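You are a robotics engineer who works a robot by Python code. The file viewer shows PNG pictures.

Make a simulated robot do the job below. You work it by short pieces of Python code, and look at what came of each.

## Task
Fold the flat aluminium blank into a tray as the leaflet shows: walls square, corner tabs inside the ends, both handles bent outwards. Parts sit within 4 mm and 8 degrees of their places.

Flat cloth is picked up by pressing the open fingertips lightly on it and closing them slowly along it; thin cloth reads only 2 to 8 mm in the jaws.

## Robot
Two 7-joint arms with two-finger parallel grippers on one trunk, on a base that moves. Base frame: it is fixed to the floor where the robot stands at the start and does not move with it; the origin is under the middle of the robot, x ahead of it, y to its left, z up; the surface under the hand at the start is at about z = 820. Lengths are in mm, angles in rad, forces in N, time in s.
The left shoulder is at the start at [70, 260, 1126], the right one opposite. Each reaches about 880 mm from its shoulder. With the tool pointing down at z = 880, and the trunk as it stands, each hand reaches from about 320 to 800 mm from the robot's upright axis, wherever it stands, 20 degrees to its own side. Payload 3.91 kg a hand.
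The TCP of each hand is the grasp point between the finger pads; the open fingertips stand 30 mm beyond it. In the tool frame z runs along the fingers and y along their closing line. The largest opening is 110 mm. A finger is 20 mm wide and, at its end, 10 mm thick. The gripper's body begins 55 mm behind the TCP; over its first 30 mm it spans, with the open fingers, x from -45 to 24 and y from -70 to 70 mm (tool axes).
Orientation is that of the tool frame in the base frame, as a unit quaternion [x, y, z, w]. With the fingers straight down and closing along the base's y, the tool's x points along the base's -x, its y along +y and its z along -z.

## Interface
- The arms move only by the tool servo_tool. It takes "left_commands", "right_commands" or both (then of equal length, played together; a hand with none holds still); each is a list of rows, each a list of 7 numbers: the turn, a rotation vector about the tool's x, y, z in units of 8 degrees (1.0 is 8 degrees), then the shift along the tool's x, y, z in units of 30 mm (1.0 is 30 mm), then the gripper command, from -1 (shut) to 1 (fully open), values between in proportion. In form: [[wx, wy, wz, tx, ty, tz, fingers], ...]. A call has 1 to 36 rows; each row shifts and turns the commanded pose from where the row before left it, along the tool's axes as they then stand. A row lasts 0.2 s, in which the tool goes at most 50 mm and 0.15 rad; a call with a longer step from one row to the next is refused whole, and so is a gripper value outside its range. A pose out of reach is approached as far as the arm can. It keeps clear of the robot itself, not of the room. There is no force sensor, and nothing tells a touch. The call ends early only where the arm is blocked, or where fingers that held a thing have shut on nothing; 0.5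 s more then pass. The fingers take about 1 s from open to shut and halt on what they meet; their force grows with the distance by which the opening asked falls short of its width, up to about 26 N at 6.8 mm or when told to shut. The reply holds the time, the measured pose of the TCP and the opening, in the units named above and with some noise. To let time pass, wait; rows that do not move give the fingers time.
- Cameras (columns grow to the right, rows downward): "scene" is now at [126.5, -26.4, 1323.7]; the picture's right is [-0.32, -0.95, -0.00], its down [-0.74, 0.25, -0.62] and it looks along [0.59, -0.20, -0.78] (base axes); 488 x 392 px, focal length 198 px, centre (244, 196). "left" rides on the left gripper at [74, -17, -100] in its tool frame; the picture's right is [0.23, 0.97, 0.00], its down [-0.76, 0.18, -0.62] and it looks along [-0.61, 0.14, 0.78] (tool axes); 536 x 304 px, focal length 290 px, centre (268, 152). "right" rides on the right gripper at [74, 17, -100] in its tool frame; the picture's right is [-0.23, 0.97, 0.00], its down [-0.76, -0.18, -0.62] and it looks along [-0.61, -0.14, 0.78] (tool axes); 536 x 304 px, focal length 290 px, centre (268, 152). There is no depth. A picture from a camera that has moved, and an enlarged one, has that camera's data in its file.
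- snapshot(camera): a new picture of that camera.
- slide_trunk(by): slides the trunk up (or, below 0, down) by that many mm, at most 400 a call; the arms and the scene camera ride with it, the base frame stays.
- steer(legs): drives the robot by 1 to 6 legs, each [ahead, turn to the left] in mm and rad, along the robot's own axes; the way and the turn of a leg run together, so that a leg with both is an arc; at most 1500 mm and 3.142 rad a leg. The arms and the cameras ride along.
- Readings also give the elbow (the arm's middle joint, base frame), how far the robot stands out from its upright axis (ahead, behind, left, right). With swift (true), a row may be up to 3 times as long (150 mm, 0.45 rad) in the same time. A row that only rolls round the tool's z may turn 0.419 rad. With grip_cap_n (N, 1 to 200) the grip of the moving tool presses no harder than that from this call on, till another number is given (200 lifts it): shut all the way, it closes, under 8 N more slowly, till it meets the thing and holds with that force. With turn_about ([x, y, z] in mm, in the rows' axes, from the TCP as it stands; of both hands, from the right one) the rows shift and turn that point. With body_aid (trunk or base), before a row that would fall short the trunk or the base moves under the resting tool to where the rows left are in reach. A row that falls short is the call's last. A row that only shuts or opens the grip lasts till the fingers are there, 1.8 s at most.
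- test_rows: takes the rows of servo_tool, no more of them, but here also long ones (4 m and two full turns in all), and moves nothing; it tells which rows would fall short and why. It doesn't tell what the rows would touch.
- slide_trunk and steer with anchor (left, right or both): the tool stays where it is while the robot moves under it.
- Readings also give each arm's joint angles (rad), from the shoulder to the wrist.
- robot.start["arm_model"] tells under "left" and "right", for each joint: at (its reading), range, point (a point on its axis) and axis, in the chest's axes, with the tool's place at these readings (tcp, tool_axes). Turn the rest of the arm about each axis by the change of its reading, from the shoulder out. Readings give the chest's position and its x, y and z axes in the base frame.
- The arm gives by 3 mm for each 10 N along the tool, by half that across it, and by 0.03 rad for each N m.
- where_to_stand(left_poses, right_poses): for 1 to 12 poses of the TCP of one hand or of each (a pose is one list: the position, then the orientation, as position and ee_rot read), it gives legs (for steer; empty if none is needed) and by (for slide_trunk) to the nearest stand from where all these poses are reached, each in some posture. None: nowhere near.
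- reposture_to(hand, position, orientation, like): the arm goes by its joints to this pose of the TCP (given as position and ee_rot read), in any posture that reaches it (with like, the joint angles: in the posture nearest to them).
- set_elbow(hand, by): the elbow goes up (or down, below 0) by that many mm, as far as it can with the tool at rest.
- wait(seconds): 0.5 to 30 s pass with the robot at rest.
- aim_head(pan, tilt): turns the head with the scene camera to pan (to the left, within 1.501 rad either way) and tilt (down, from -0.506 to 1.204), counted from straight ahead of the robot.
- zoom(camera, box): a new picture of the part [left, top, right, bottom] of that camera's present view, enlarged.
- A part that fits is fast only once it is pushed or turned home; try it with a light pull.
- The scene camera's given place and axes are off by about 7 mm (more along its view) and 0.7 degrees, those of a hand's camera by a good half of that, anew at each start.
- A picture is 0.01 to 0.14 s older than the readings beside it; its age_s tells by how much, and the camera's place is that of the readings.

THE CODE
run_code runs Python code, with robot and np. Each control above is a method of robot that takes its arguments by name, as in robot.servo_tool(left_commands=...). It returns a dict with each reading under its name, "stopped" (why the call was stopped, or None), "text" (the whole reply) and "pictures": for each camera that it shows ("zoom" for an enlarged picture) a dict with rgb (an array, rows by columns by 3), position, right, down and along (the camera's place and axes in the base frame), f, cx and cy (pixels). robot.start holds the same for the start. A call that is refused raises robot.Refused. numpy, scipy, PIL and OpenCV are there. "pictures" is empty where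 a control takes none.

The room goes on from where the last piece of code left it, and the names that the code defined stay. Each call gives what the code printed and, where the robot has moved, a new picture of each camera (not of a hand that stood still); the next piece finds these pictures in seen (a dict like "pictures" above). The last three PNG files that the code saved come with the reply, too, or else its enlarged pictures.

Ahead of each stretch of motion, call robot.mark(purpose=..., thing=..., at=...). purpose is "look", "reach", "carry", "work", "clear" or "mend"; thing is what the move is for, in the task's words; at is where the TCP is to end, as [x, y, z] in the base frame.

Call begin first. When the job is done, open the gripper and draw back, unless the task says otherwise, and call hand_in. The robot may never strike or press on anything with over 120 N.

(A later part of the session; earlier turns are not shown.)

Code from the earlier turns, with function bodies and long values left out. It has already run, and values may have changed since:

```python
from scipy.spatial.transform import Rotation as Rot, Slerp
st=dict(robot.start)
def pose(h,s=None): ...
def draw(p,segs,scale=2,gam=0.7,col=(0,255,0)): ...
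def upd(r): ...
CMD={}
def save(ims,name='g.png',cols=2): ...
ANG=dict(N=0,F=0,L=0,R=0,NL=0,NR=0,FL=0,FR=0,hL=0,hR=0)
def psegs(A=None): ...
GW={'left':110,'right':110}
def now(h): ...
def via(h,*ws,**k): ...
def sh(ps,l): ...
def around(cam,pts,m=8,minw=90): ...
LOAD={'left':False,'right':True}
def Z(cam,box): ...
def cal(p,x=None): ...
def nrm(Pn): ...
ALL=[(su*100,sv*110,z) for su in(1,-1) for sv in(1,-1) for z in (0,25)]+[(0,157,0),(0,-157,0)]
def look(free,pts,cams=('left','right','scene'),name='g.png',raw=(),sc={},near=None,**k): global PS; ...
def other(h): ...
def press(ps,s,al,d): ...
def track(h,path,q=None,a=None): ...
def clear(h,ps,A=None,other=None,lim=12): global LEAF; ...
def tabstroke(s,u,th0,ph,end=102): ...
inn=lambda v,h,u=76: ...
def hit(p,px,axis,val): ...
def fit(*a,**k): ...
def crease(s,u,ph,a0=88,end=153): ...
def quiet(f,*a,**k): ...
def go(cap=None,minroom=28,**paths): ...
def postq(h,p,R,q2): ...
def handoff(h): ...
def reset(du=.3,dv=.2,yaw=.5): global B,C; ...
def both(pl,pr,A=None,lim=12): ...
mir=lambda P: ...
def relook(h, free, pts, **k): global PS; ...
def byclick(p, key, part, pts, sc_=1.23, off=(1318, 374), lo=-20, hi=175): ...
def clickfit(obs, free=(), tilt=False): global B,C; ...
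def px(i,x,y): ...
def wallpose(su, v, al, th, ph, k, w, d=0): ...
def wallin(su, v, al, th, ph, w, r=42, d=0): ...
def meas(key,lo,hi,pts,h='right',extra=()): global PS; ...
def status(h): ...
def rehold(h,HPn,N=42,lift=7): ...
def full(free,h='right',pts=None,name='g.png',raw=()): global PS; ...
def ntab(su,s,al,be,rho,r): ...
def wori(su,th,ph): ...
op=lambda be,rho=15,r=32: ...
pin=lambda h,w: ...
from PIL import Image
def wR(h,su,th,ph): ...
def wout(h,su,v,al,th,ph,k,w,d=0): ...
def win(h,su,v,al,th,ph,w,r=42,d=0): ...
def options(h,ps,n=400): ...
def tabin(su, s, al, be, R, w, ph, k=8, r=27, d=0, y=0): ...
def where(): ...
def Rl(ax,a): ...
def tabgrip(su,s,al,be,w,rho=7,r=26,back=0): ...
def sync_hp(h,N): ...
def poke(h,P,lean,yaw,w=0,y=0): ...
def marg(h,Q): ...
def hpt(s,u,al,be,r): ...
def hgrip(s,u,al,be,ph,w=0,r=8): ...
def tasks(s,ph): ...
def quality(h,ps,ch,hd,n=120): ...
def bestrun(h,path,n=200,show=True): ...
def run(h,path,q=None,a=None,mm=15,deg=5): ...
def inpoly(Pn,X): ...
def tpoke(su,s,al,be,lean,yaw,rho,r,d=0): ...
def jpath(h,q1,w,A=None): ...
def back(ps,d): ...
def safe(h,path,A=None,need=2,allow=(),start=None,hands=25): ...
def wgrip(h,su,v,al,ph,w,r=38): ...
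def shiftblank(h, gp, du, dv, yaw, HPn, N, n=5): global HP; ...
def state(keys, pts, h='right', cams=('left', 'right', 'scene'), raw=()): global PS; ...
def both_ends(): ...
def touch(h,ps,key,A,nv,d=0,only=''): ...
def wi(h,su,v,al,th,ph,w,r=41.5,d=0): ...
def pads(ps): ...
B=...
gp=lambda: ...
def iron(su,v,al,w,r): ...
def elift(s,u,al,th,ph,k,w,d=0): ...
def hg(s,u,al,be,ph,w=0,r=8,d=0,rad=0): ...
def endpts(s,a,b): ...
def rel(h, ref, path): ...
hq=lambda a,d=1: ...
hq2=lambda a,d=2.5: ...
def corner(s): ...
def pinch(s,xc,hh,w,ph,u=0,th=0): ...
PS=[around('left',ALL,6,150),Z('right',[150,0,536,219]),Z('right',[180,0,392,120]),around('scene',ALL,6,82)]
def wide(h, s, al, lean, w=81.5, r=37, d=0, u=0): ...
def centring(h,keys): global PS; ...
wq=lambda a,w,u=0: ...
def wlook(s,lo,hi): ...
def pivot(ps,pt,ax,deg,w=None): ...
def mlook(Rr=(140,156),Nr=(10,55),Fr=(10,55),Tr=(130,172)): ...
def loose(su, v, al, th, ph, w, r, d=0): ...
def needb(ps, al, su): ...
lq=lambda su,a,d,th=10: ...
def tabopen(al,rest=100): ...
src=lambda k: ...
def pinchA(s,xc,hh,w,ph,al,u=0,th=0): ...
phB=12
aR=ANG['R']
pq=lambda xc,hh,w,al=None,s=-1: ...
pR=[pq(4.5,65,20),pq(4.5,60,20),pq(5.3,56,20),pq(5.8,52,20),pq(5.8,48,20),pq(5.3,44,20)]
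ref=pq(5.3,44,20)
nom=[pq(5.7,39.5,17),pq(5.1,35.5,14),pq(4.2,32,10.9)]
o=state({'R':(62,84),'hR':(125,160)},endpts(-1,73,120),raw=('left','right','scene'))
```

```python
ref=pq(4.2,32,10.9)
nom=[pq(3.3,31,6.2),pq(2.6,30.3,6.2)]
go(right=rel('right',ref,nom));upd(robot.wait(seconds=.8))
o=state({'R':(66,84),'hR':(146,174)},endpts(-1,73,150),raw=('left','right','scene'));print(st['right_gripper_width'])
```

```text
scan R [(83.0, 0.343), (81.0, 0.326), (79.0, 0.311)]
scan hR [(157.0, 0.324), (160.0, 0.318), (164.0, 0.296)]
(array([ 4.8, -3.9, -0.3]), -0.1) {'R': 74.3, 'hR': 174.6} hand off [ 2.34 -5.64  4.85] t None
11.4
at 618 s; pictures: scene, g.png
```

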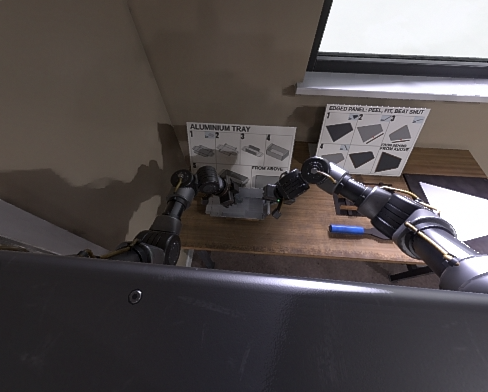

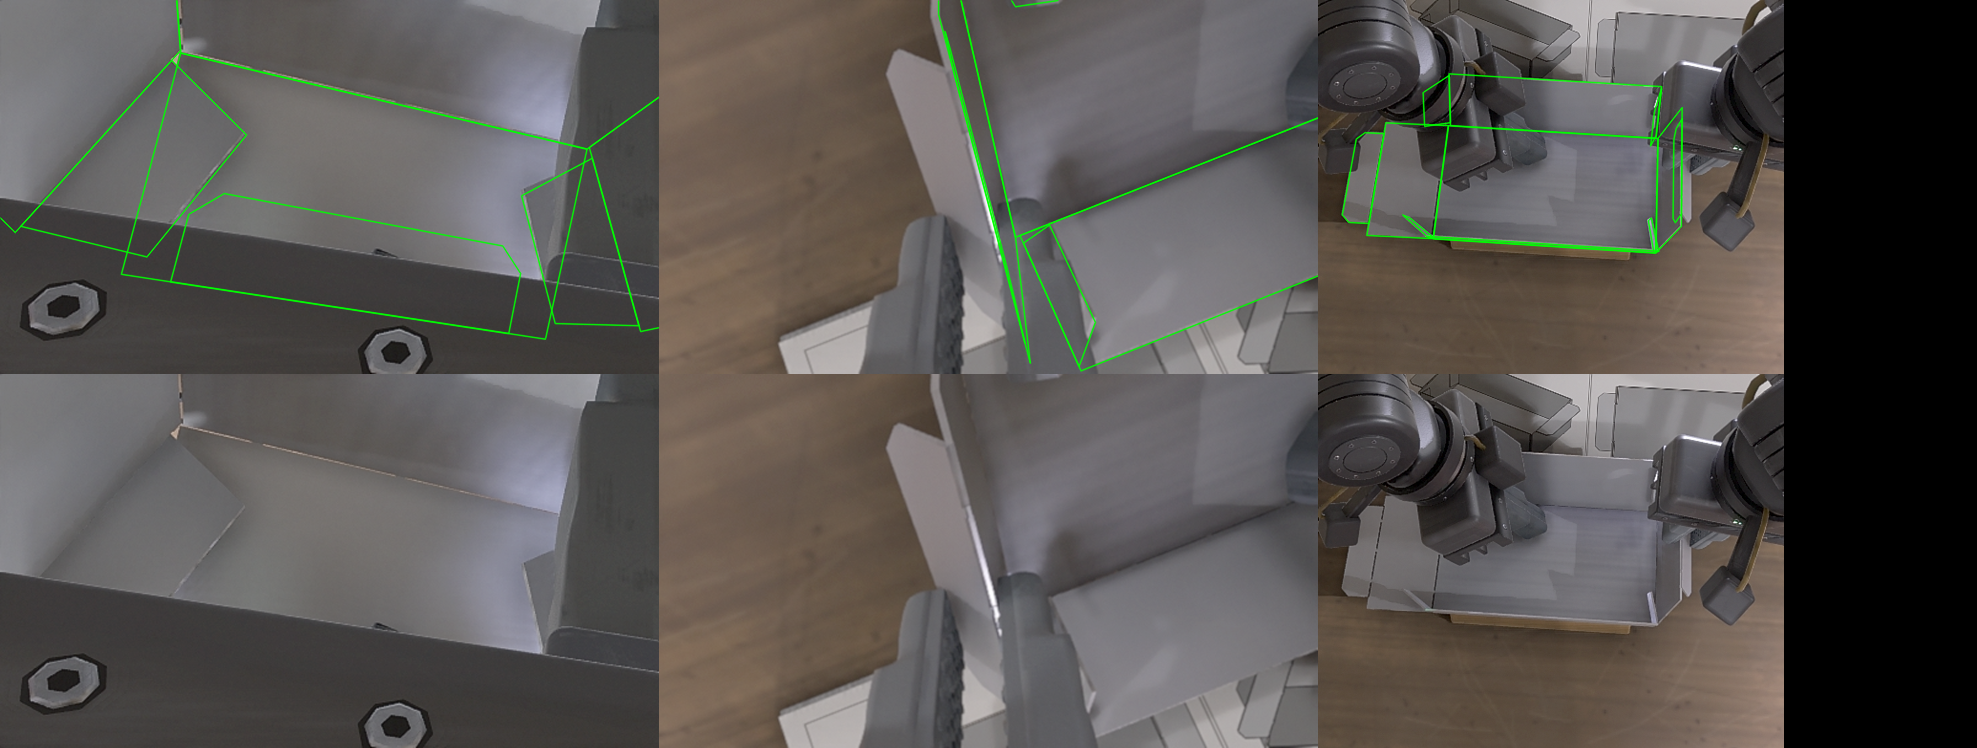

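```python
ANG['hR']=143
hp_=hpt(-1,0,ANG['R'],0,0)-o*[0,.7,1]
pR=[pivot(now('right'),hp_,'x',a) for a in (3,6,9)]
print(clear('right',pR[-1],None,other('right')),run('right',pR))
go(right=pR);upd(robot.wait(seconds=.5))
o=state({'R':(70,79),'hR':(142,166)},endpts(-1,73,150),raw=('left','right','scene'));print(st['right_gripper_width'])
```

```text
{'tip+1:R': -0.5, 'tip+1:hR': -0.5, 'fin+1:R': 6.1, 'fin+1:hR': 6.1, 'tip-1:R': 1.8, 'tip-1:hR': -0.7, 'fin-1:R': 8.4, 'fin-1:hR': 8.4} (0.41, 200, array([ 0.72,  0.4 , -1.11,  1.48, -0.96, -0.56,  2.13]))
scan R [(74.0, 0.283), (71.0, 0.256)]
scan hR [(156.0, 0.277), (149.0, 0.215), (165.0, 0.084)]
(array([ 5.4, -3.2, -0.3]), -0.0) {'R': 70.8, 'hR': 140.4} hand off [ 3.35 -8.46  4.28] t None
12.1
at 619 s; pictures: scene, right, g.png
```

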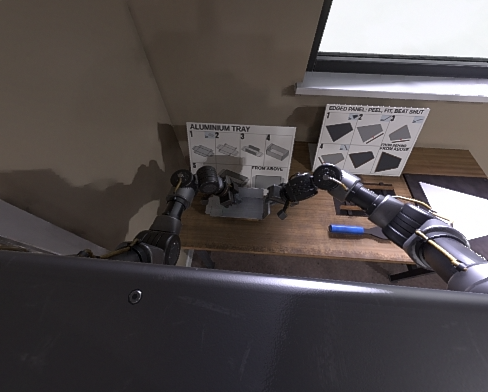

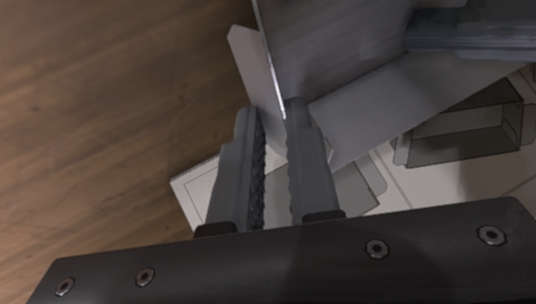

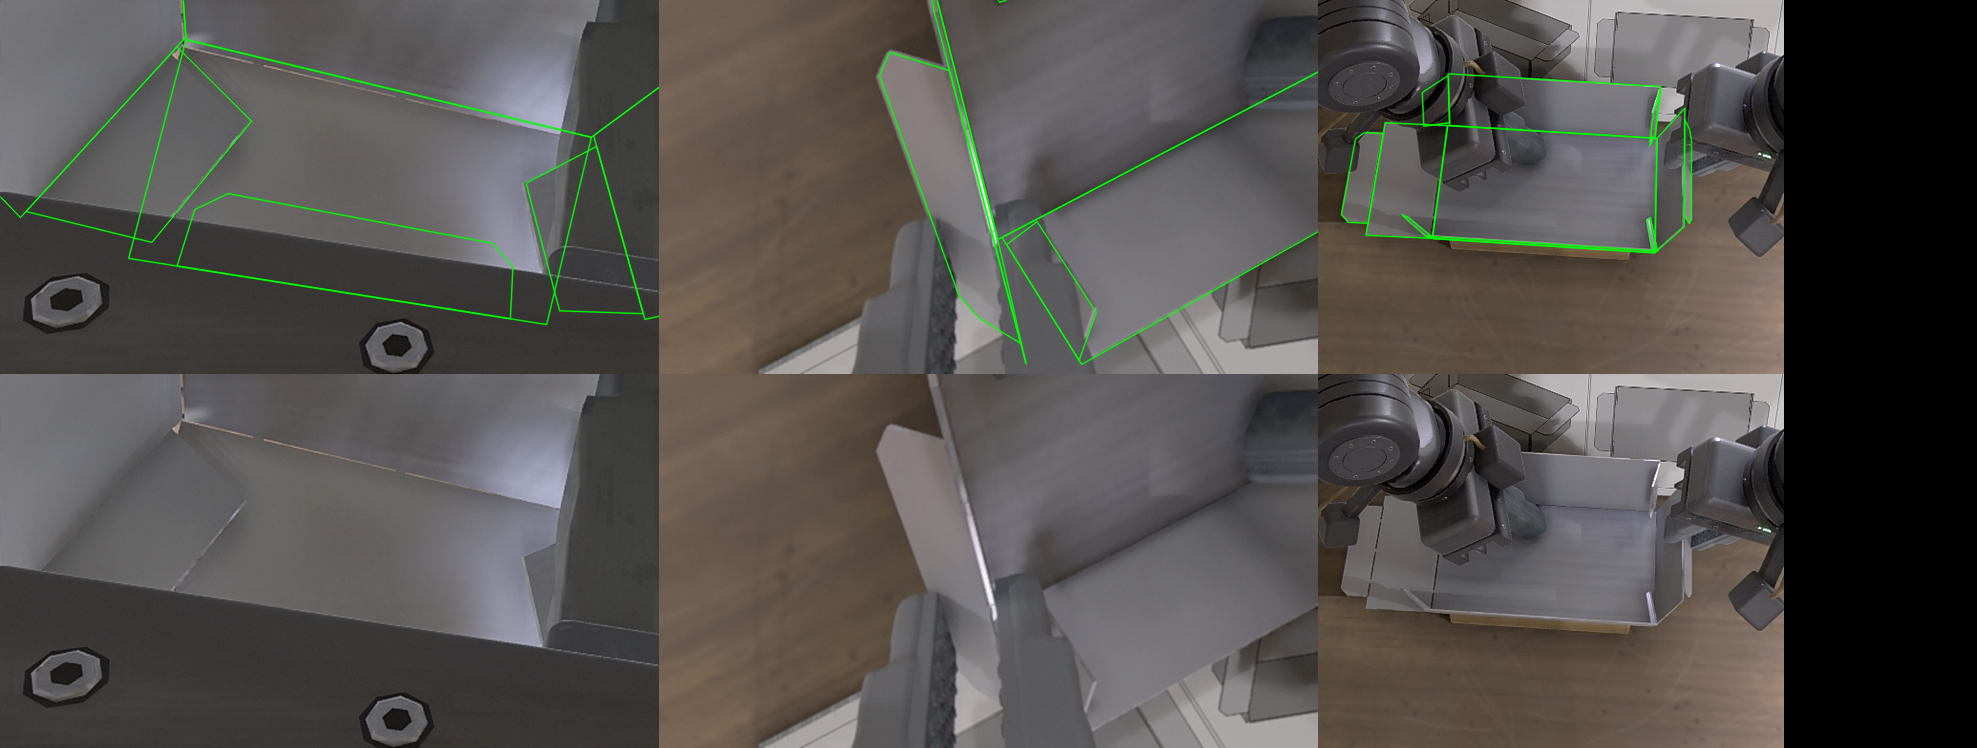

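```python
def defl(h):
    t,R=pose(h);c=CMD[h];d=(t+30*R[:,2]-c[0]-30*c[1][:,2])
    print(h,'tip read-cmd: blank axes',(d@B).round(1),'tool axes',(d@c[1]).round(1),'turn',np.degrees(Rot.from_matrix(c[1].T@R).as_rotvec()).round(1),'w',st[h+'_gripper_width'],GW[h],'chest',st['chest axes'][2],st['chest axes'][0][1],st['robot x, y, heading'])
defl('right');defl('left')
ims=[draw(Z('right',[210,70,330,138]),[],1.8,gam=.6),draw(Z('right',[205,0,325,68]),[],1.8,gam=.6),draw(around('scene',[(0,-100,40)],0,60),[],1.6,gam=.6),draw(Z('right',[210,110,330,178]),[],1.8,gam=.6)]
save(ims,'g.png',2)
tp=sh(now('right'),o);print(pads(tp),hpt(-1,0,ANG['R'],ANG['hR'],0),hpt(-1,0,ANG['R'],ANG['hR'],21.5))
```

```text
right tip read-cmd: blank axes [ 2.8 -8.6  4.1] tool axes [-4.2 -6.1 -6.6] turn [ 1.6 -0.9 -0.4] w 12.1 6.2 chest [-0.0041, 0.0001, 1.0] -0.3793 [1.7, 1.1, -0.393]
left tip read-cmd: blank axes [ 1.9  1.5 10.5] tool axes [-4.6  2.3 -9.5] turn [-0.6 -0.1  0.4] w 0.3 0.0 chest [-0.0041, 0.0001, 1.0] -0.3793 [1.7, 1.1, -0.393]
[[2.7, -98.2, 34.1], [2.7, -103.8, 31.5]] [   0.   -100.81   47.29] [   0.   -108.31   27.14]
at 619 s; pictures: g.png
```

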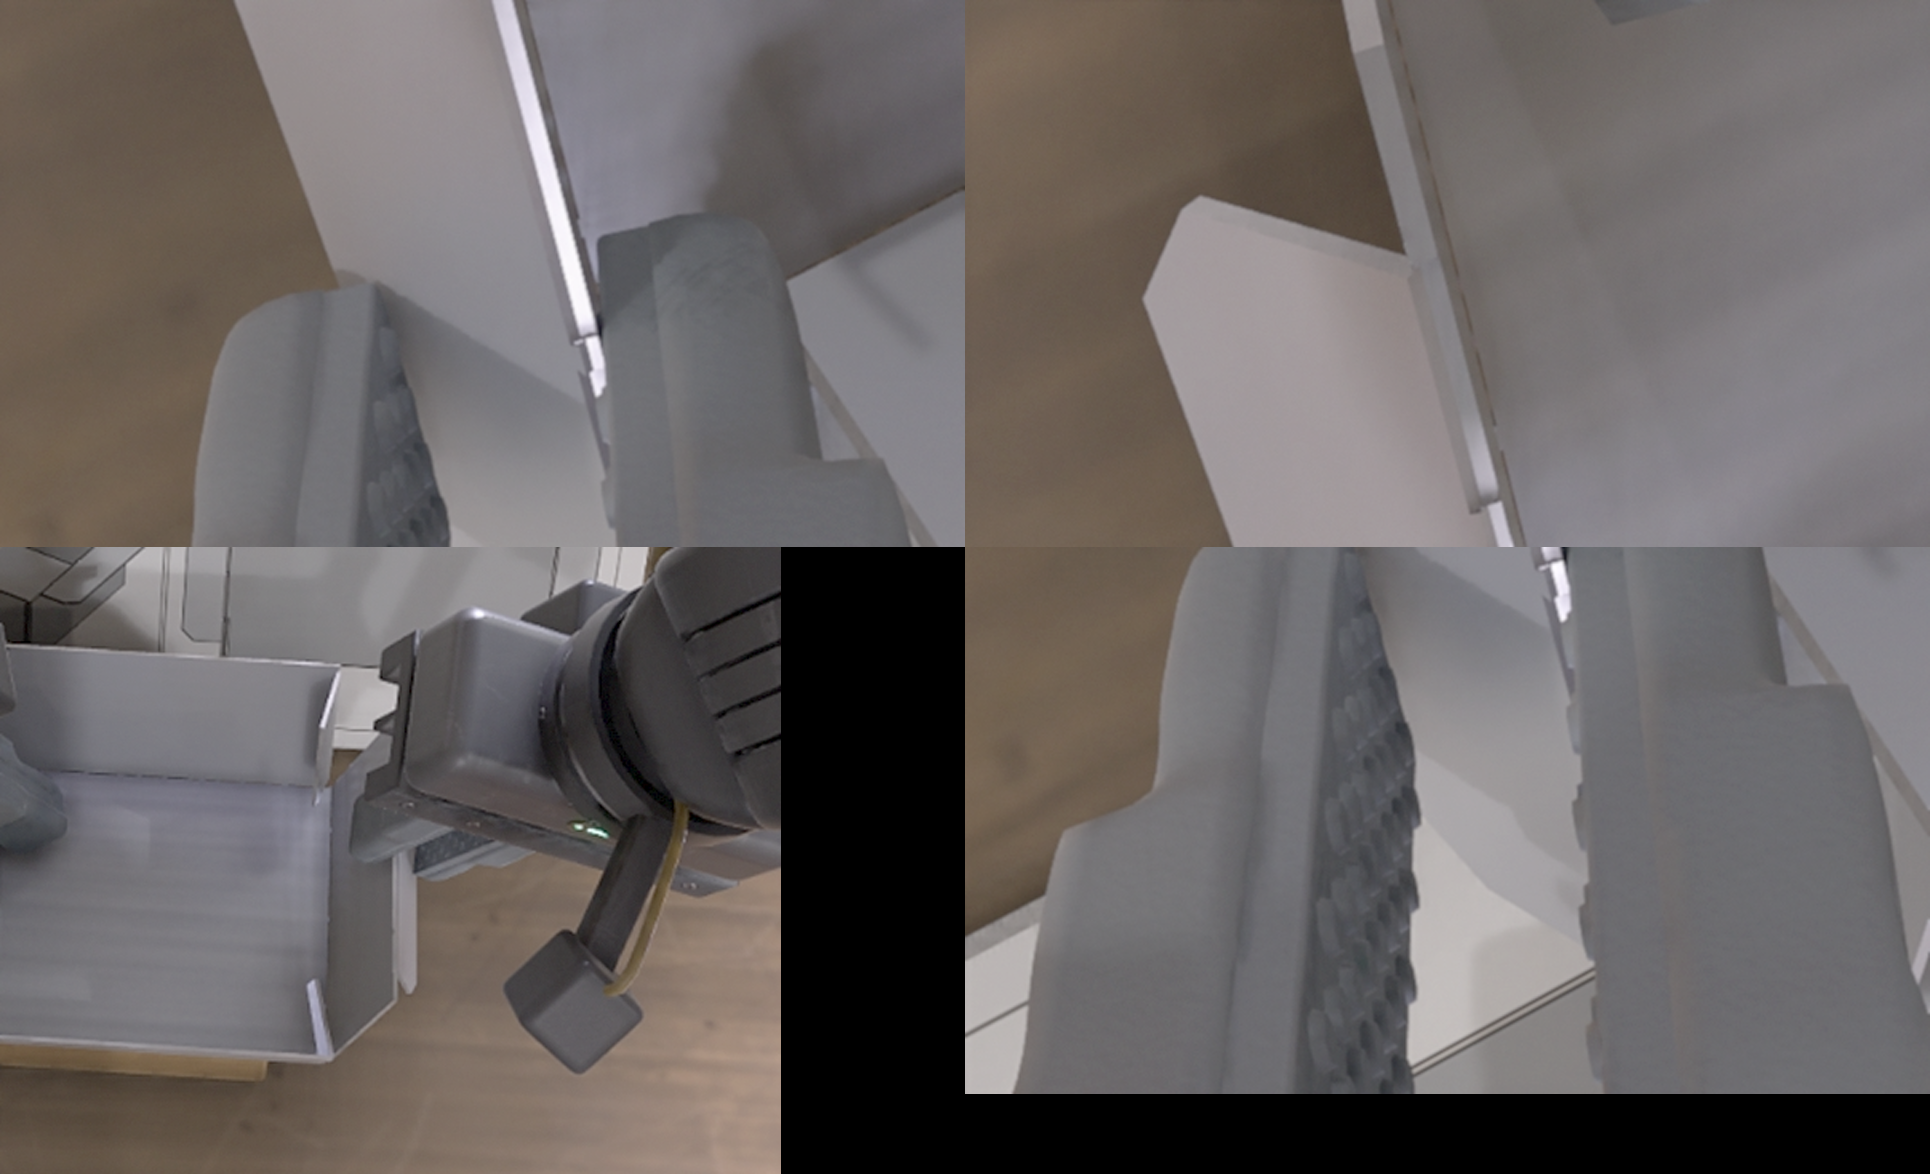

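```python
n0=now('right');p1=back((n0[0],n0[1],0),-2);p2=back((n0[0],n0[1],0),-4.5)
go(right=[p1,p2]);upd(robot.wait(seconds=1))
defl('right');defl('left')
def hlook(s,h):
    global PS
    m='RL'[s>0]
    PS=[around(c_,endpts(s,ANG[m],ANG['h'+m]) if c_!='scene' else ALL,6,82 if c_=='scene' else 150) for c_ in ('left','right','scene')]
    quiet(fit,PS,(m,'h'+m),rng_mm=(5,3,2,1.5));quiet(fit,PS,(m,'h'+m),rng_mm=(1.5,1,.8));o=quiet(handoff,h)
    print(where(),{k:round(ANG[k],1) for k in (m,'h'+m)},'hand off',o)
    f_=lambda p:1.23 if p['cam']!='scene' else .955
    save([draw(cal(p),psegs(),f_(p)) for p in PS]+[draw(p,[],f_(p)) for p in PS],'g.png',3);return o
o=hlook(-1,'right')
```

```text
right tip read-cmd: blank axes [  1.2 -11.3   7.7] tool axes [ -3.5  -7.  -11.2] turn [ 1.5 -0.8 -0.6] w 11.4 0 chest [-0.005, 0.0, 1.0] -0.3792 [1.7, 1.1, -0.393]
left tip read-cmd: blank axes [ 2.2  1.8 10.5] tool axes [-4.3  2.6 -9.6] turn [-1.  -0.   0.4] w 0.3 0.0 chest [-0.005, 0.0, 1.0] -0.3792 [1.7, 1.1, -0.393]
(array([ 5.1, -3.1, -0.3]), -0.0) {'R': 68.4, 'hR': 140.4} hand off [  1.82 -11.79   8.09]
at 621 s; pictures: scene, g.png
```

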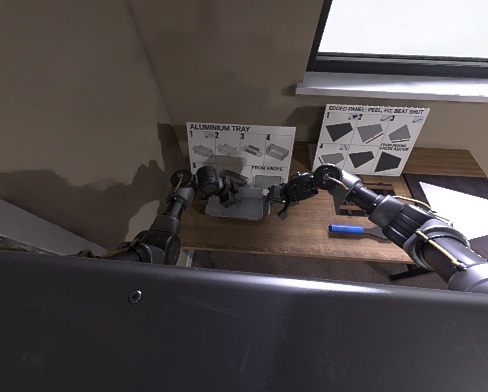

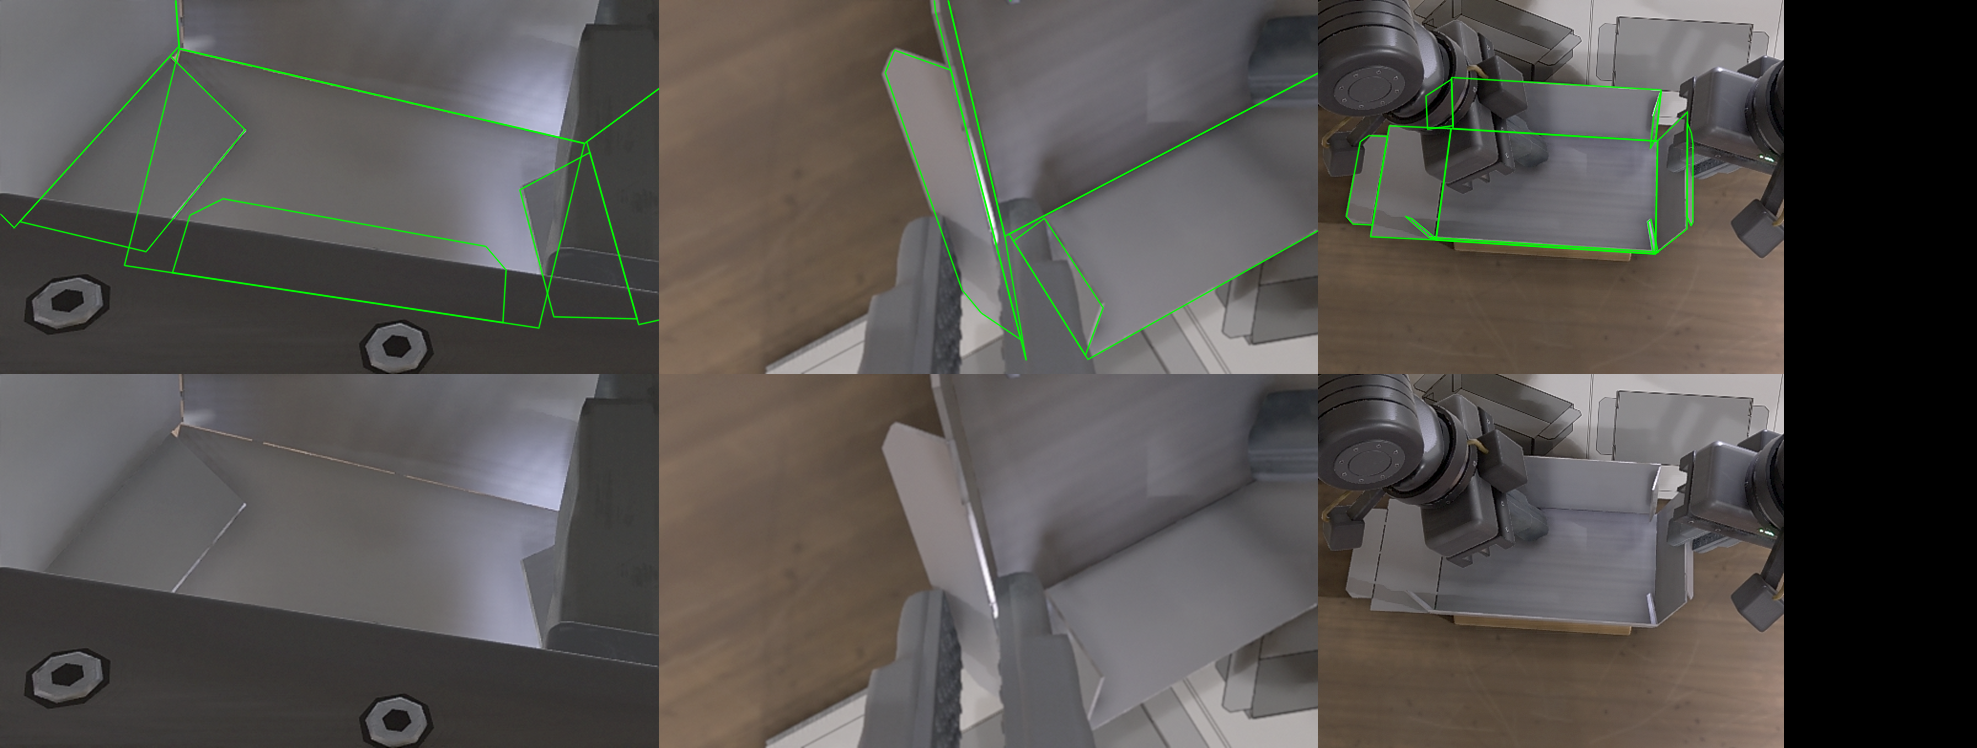

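```python
tgt=pq(5.2,34.5,0);print(((tgt[0]-CMD['right'][0])@B).round(1))
go(right=via('right',tgt,n=3));defl('right');o=hlook(-1,'right')
go(right=[(*CMD['right'],48)]);defl('right');print(st['t'])
o=state({'R':(66,82),'hR':(66,130)},endpts(-1,73,90),raw=('left','right','scene'))
```

```text
[-0.6 -3.4  8.9]
right tip read-cmd: blank axes [ 2.2 -2.1  2.4] tool axes [-2.8 -1.3 -2.4] turn [ 0.7 -0.8 -0.3] w 10.1 0.0 chest [-0.003, 0.0011, 1.0] -0.3784 [1.7, 1.1, -0.392]
(array([ 5.1, -2.6, -0.3]), 0.0) {'R': 71.5, 'hR': 140.3} hand off [ 2.55 -1.74  2.39]
right tip read-cmd: blank axes [2.6 0.4 1. ] tool axes [-2.7  0.7 -0.3] turn [ 0.2 -0.9 -0.1] w 47.9 48 chest [-0.0029, 0.0013, 1.0] -0.379 [1.7, 1.1, -0.393]
622.7
scan R [(71.0, 0.455), (76.0, 0.345)]
scan hR [(96.0, 0.732), (82.0, 0.412), (76.0, 0.401)]
(array([ 6.4, -2.4, -0.3]), -0.1) {'R': 72.8, 'hR': 86.0} hand off [2.49 0.57 2.44] t None
at 624 s; pictures: scene, right, g.png
```

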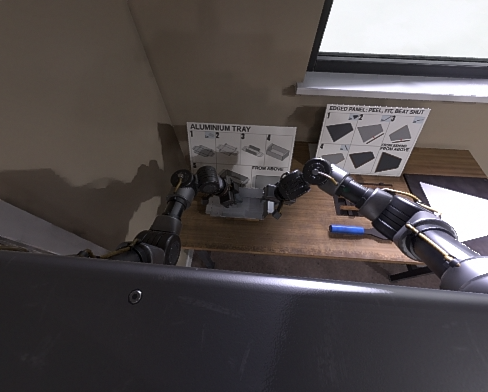

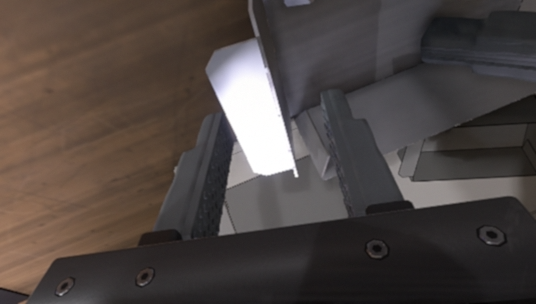

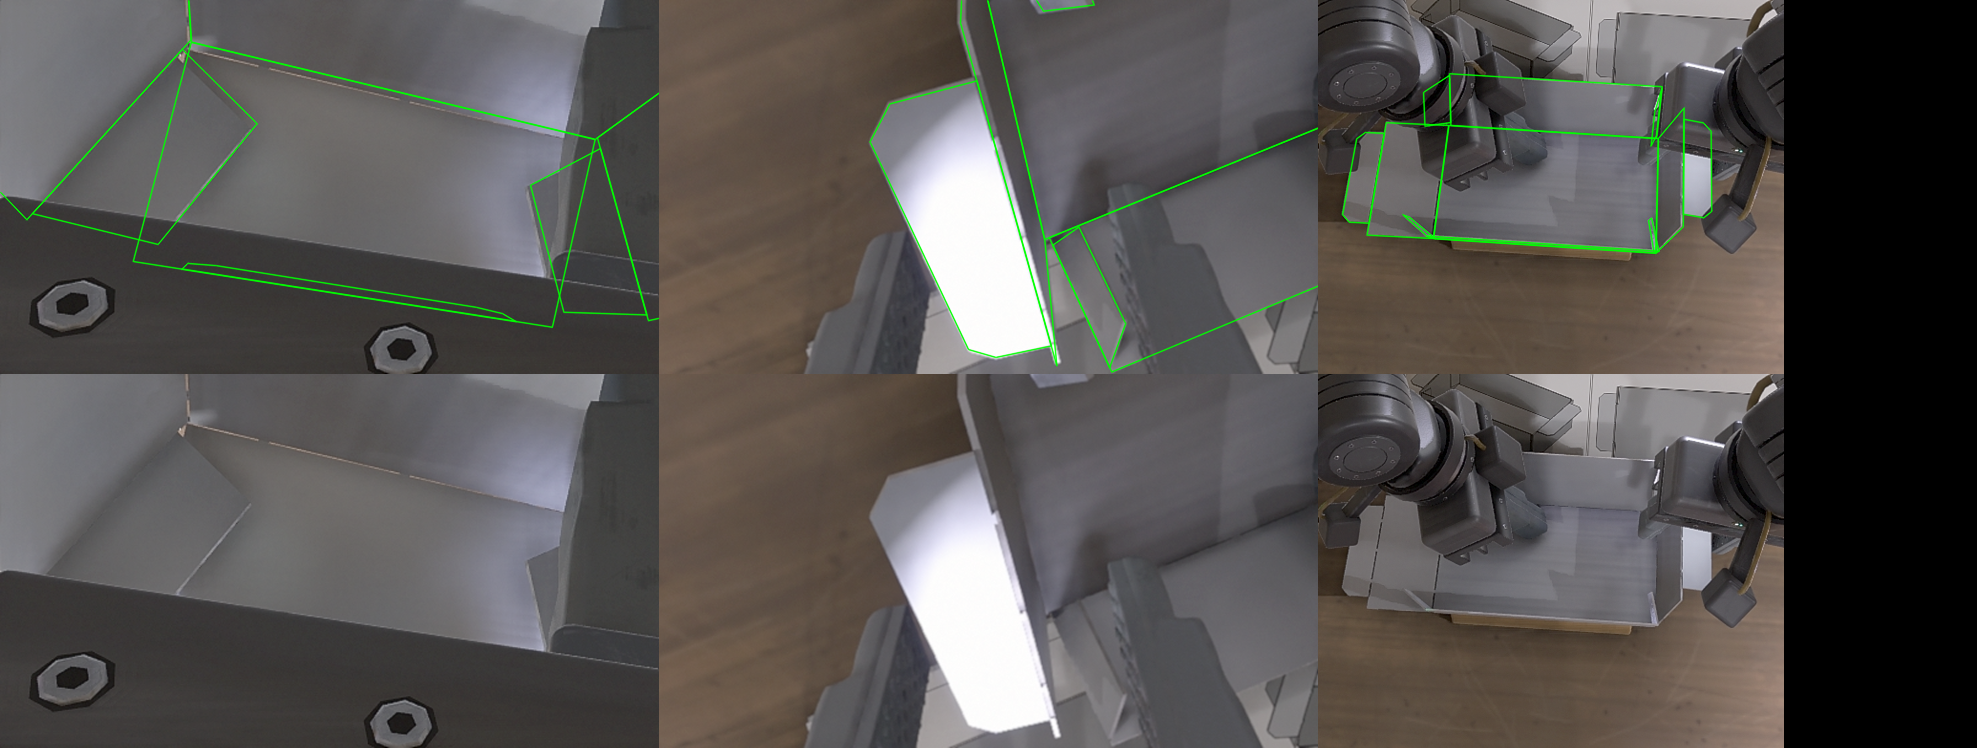

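```python
for i in range(2):
    o=hlook(-1,'right')
def hfine(s,h,box):
    global PS
    m='RL'[s>0];PS=[Z(h,box)];PS[0]['sig']=2
    quiet(fit,PS,(m,'h'+m),move=False,rng_mm=(3,2,1.5));fit(PS,(m,'h'+m),move=False,rng_mm=(1.5,1,.8))
    return [draw(cal(PS[0]),psegs(),1.8),draw(PS[0],[],1.8)]
ims=hfine(-1,'right',[130,0,460,187]);ims+=[draw(Z('right',[180,0,330,85]),[],1.8,gam=1),draw(around('scene',endpts(-1,73,85),2,60),[],1.4,gam=1)];save(ims,'g.png',2)
```

```text
(array([ 6.5, -2.4, -0.3]), -0.1) {'R': 73.2, 'hR': 84.3} hand off [2.62 0.5  2.35]
(array([ 6.5, -2.5, -0.3]), -0.1) {'R': 73.3, 'hR': 84.3} hand off [2.6  0.53 2.25]
fit n=60 rms 0.63 shift [ 0.    0.   -0.03  0.01 -0.   -0.01] {'R': '73.0+-0.3', 'hR': '84.3+-1.3'}
   right 60 [ 0.32  1.   -1.01  0.03  0.   -0.09]
   from start [ 6.46 -2.51 -0.33] -0.15
at 624 s; pictures: g.png
```

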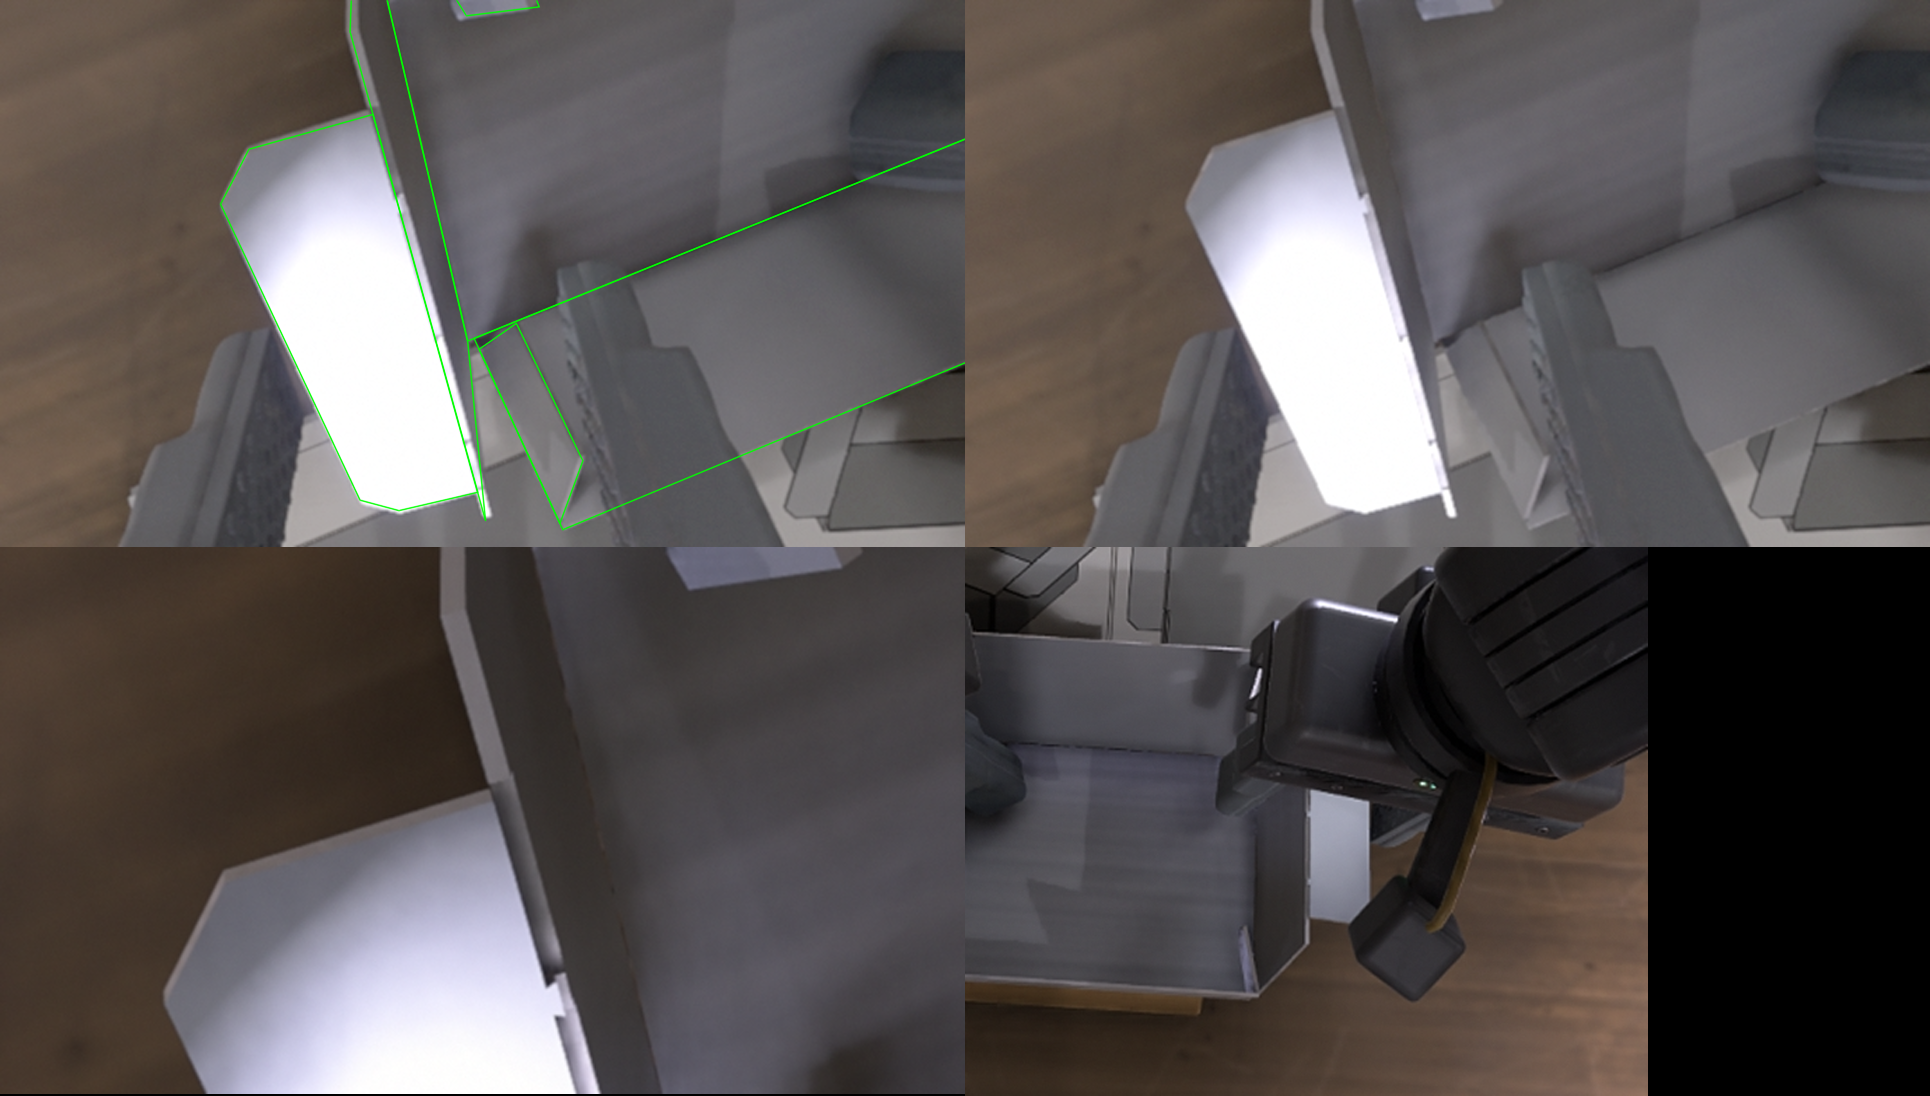

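```python
def hmulti(s,h,box,n=3):
    m='RL'[s>0];v=[]
    for i in range(n): quiet(hfine,s,h,box);v.append((ANG[m],ANG['h'+m]))
    print(np.round(v,1).tolist(),'t',st['t'])
hmulti(-1,'right',[130,0,460,187]);z0=Z('right',[180,0,330,85])
upd(robot.wait(seconds=6));hmulti(-1,'right',[130,0,460,187]);z1=Z('right',[180,0,330,85])
save([draw(z0,[],1.8,gam=1),draw(z1,[],1.8,gam=1)],'g.png',2)
```

```text
[[73.0, 84.4], [73.0, 84.4], [72.9, 84.1]] t 622.7
[[73.3, 83.4], [73.3, 83.4], [73.3, 83.4]] t 629.5
at 630 s; pictures: scene, g.png
```

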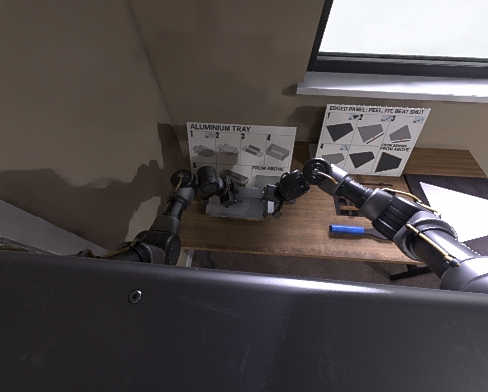

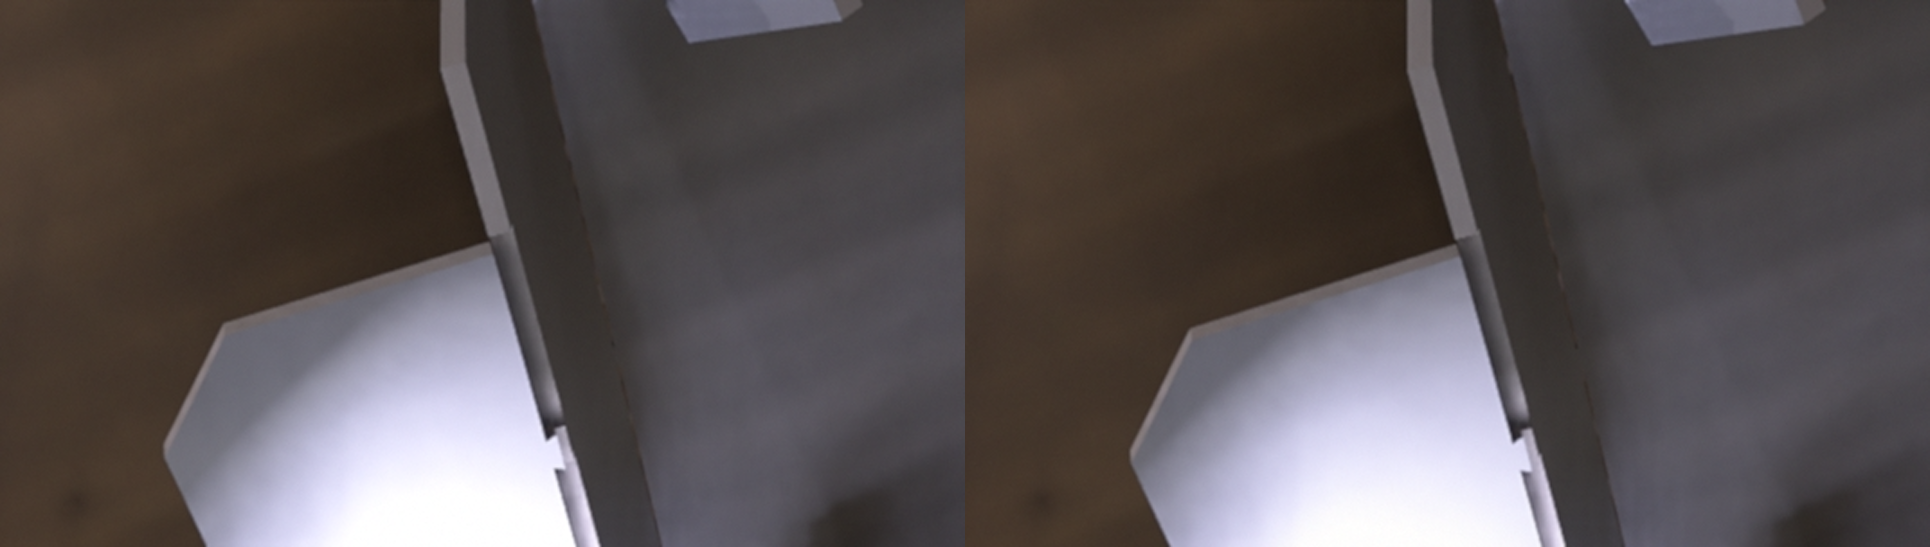

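```python
o=hlook(-1,'right');aR=73
pq=lambda xc,hh,w,u=0,al=None,s=-1:pinchA(s,xc,hh,w,phB,al or aR,u)
CMD['right']=(CMD['right'][0]+B@(o*[1,1,.6]),CMD['right'][1])
pR=[pq(5,46,48,-4),pq(5,58,40,-10),pq(5,61,24,-15),pq(5.3,59,20,-17),pq(5.5,55,20,-17)]
safe('right',pR,need=1.2)
pR+=[pq(5.8,50,20,-17),pq(5.5,45,20,-17),pq(5.7,40.5,17,-17),pq(5.2,36.5,14,-17),pq(4.6,33.5,8,-17),pq(4.6,33.5,0,-17)]
print(clear('right',pq(5,34.5,14,-34),{'hR':135},other('right')))
robot.mark(purpose='work',thing='right handle: pinch its fold along its length',at=pR[-1][0].tolist())
go(right=pR);upd(robot.wait(seconds=2));ANG['hR']=140;defl('right');o=hlook(-1,'right')
```

```text
(array([ 6.2, -2.5, -0.3]), -0.2) {'R': 73.4, 'hR': 83.4} hand off [1.97 0.66 2.44]
right {'tip-1:hR': 1.4, 'tip+1:R': 5.6, 'tip+1:hR': 5.6}
{'tip+1:NR': 7.2, 'tip+1:R': 0.9, 'tip+1:hR': 0.9, 'fin+1:R': 11.0, 'fin+1:hR': 11.1, 'tip-1:R': 11.5, 'tip-1:hR': -0.7}
right tip read-cmd: blank axes [-0.6 -5.4  3.2] tool axes [-0.3 -4.2 -4.6] turn [ 0.2 -1.1 -0.3] w 8.6 0 chest [-0.0033, 0.0008, 1.0] -0.3792 [1.7, 1.1, -0.393]
(array([ 5.1, -4.1, -0.3]), -0.5) {'R': 69.6, 'hR': 140.8} hand off [-0.49 -4.95  3.97]
at 634 s; pictures: scene, right, g.png
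```

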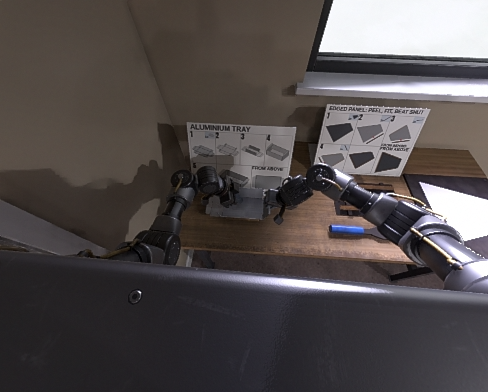

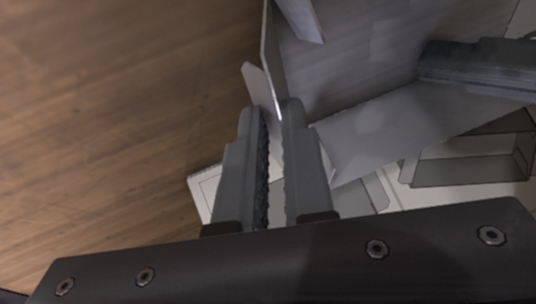

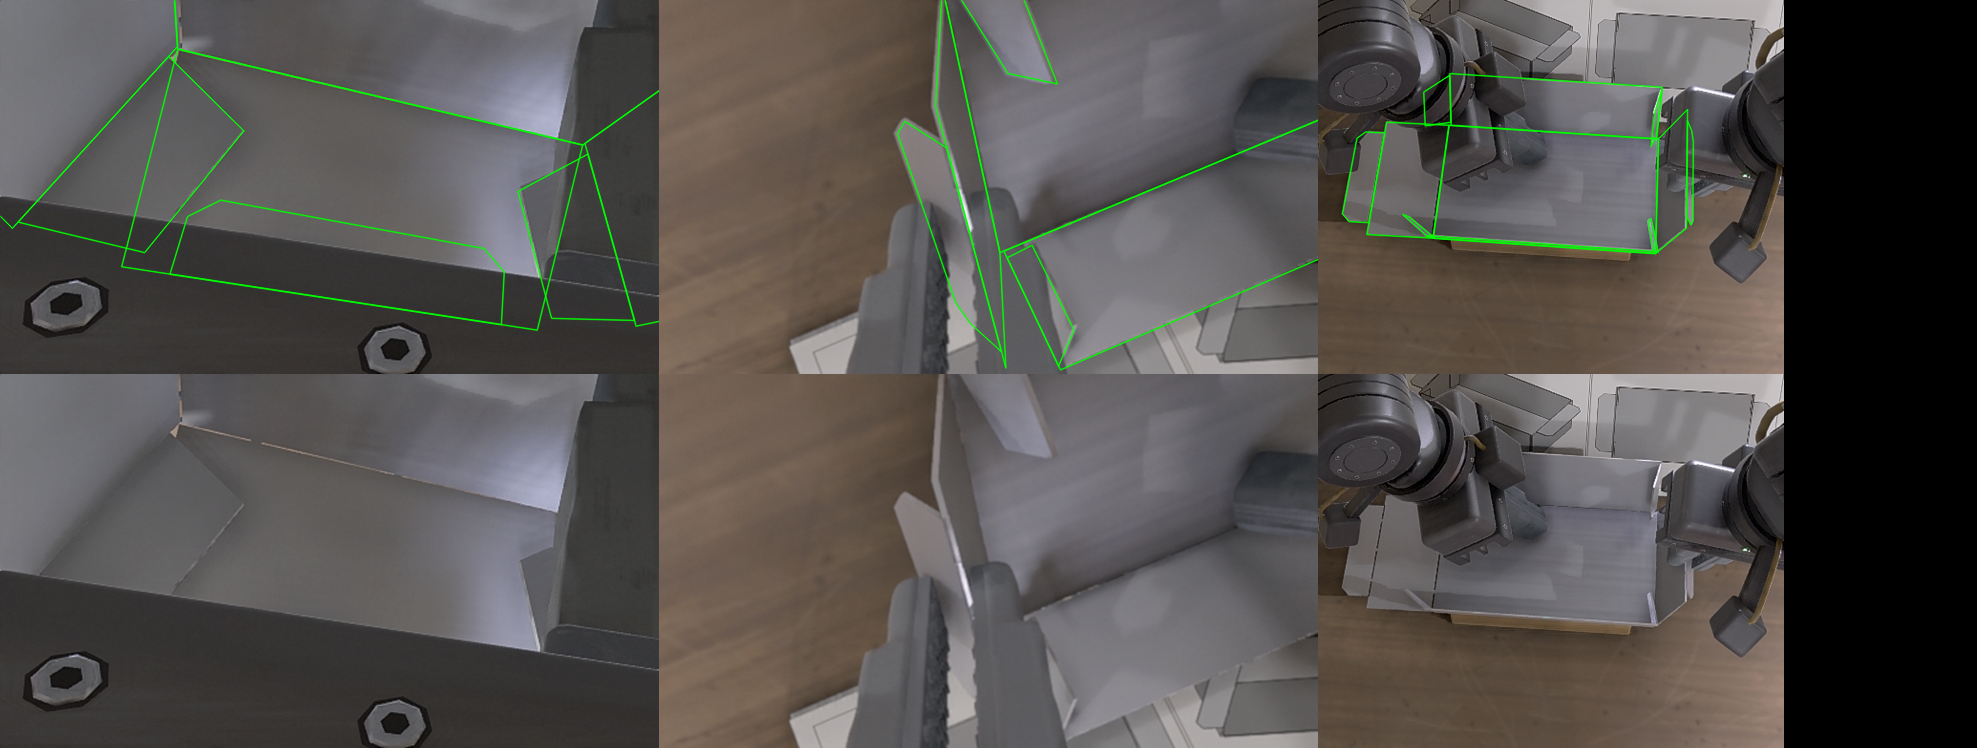

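```python
ref=pq(4.6,33.5,0,-17)
nom=[pq(6.5,36,13,-17),pq(7,37,13,-17),pq(7,37,13,-26),pq(7,37,13,-35),pq(6,35,6,-34),pq(5.5,34,0,-33)]
go(right=rel('right',ref,nom));upd(robot.wait(seconds=2));defl('right');o=hlook(-1,'right');im0=np.array(Image.open('g.png'))[:375]
go(right=[(*CMD['right'],48)]);upd(robot.wait(seconds=2));defl('right');print(st['t'])
o=state({'R':(66,82),'hR':(76,110)},endpts(-1,73,90),raw=('left','right','scene'));o=hlook(-1,'right')
hmulti(-1,'right',[110,30,440,217])
save([im0,np.array(Image.open('g.png'))],'g.png',1)
```

```text
right tip read-cmd: blank axes [ 1.7 -4.3  5. ] tool axes [-2.9 -2.6 -5.6] turn [ 0.4 -1.1 -0.1] w 8.7 0 chest [-0.0036, 0.0008, 1.0] -0.3791 [1.7, 1.1, -0.393]
(array([ 5.2, -4.1, -0.3]), -0.6) {'R': 69.8, 'hR': 140.4} hand off [ 1.24 -3.93  5.32]
right tip read-cmd: blank axes [-0.3 -0.6 -0. ] tool axes [ 0.3 -0.6 -0.2] turn [-0.  -0.7  0.1] w 48.6 48 chest [-0.0027, 0.0012, 1.0] -0.3791 [1.7, 1.1, -0.393]
640.7
scan R [(74.0, 0.425)]
scan hR [(87.0, 0.399), (103.0, 0.362)]
(array([ 5.4, -3.5, -0.3]), -0.5) {'R': 74.1, 'hR': 84.8} hand off [-0.3  -0.18 -0.47] t None
(array([ 5.4, -3.4, -0.3]), -0.5) {'R': 74.0, 'hR': 85.0} hand off [-0.23 -0.16 -0.52]
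[[74.0, 85.1], [74.0, 84.8], [73.9, 84.8]] t 640.7
at 641 s; pictures: scene, right, g.png
```

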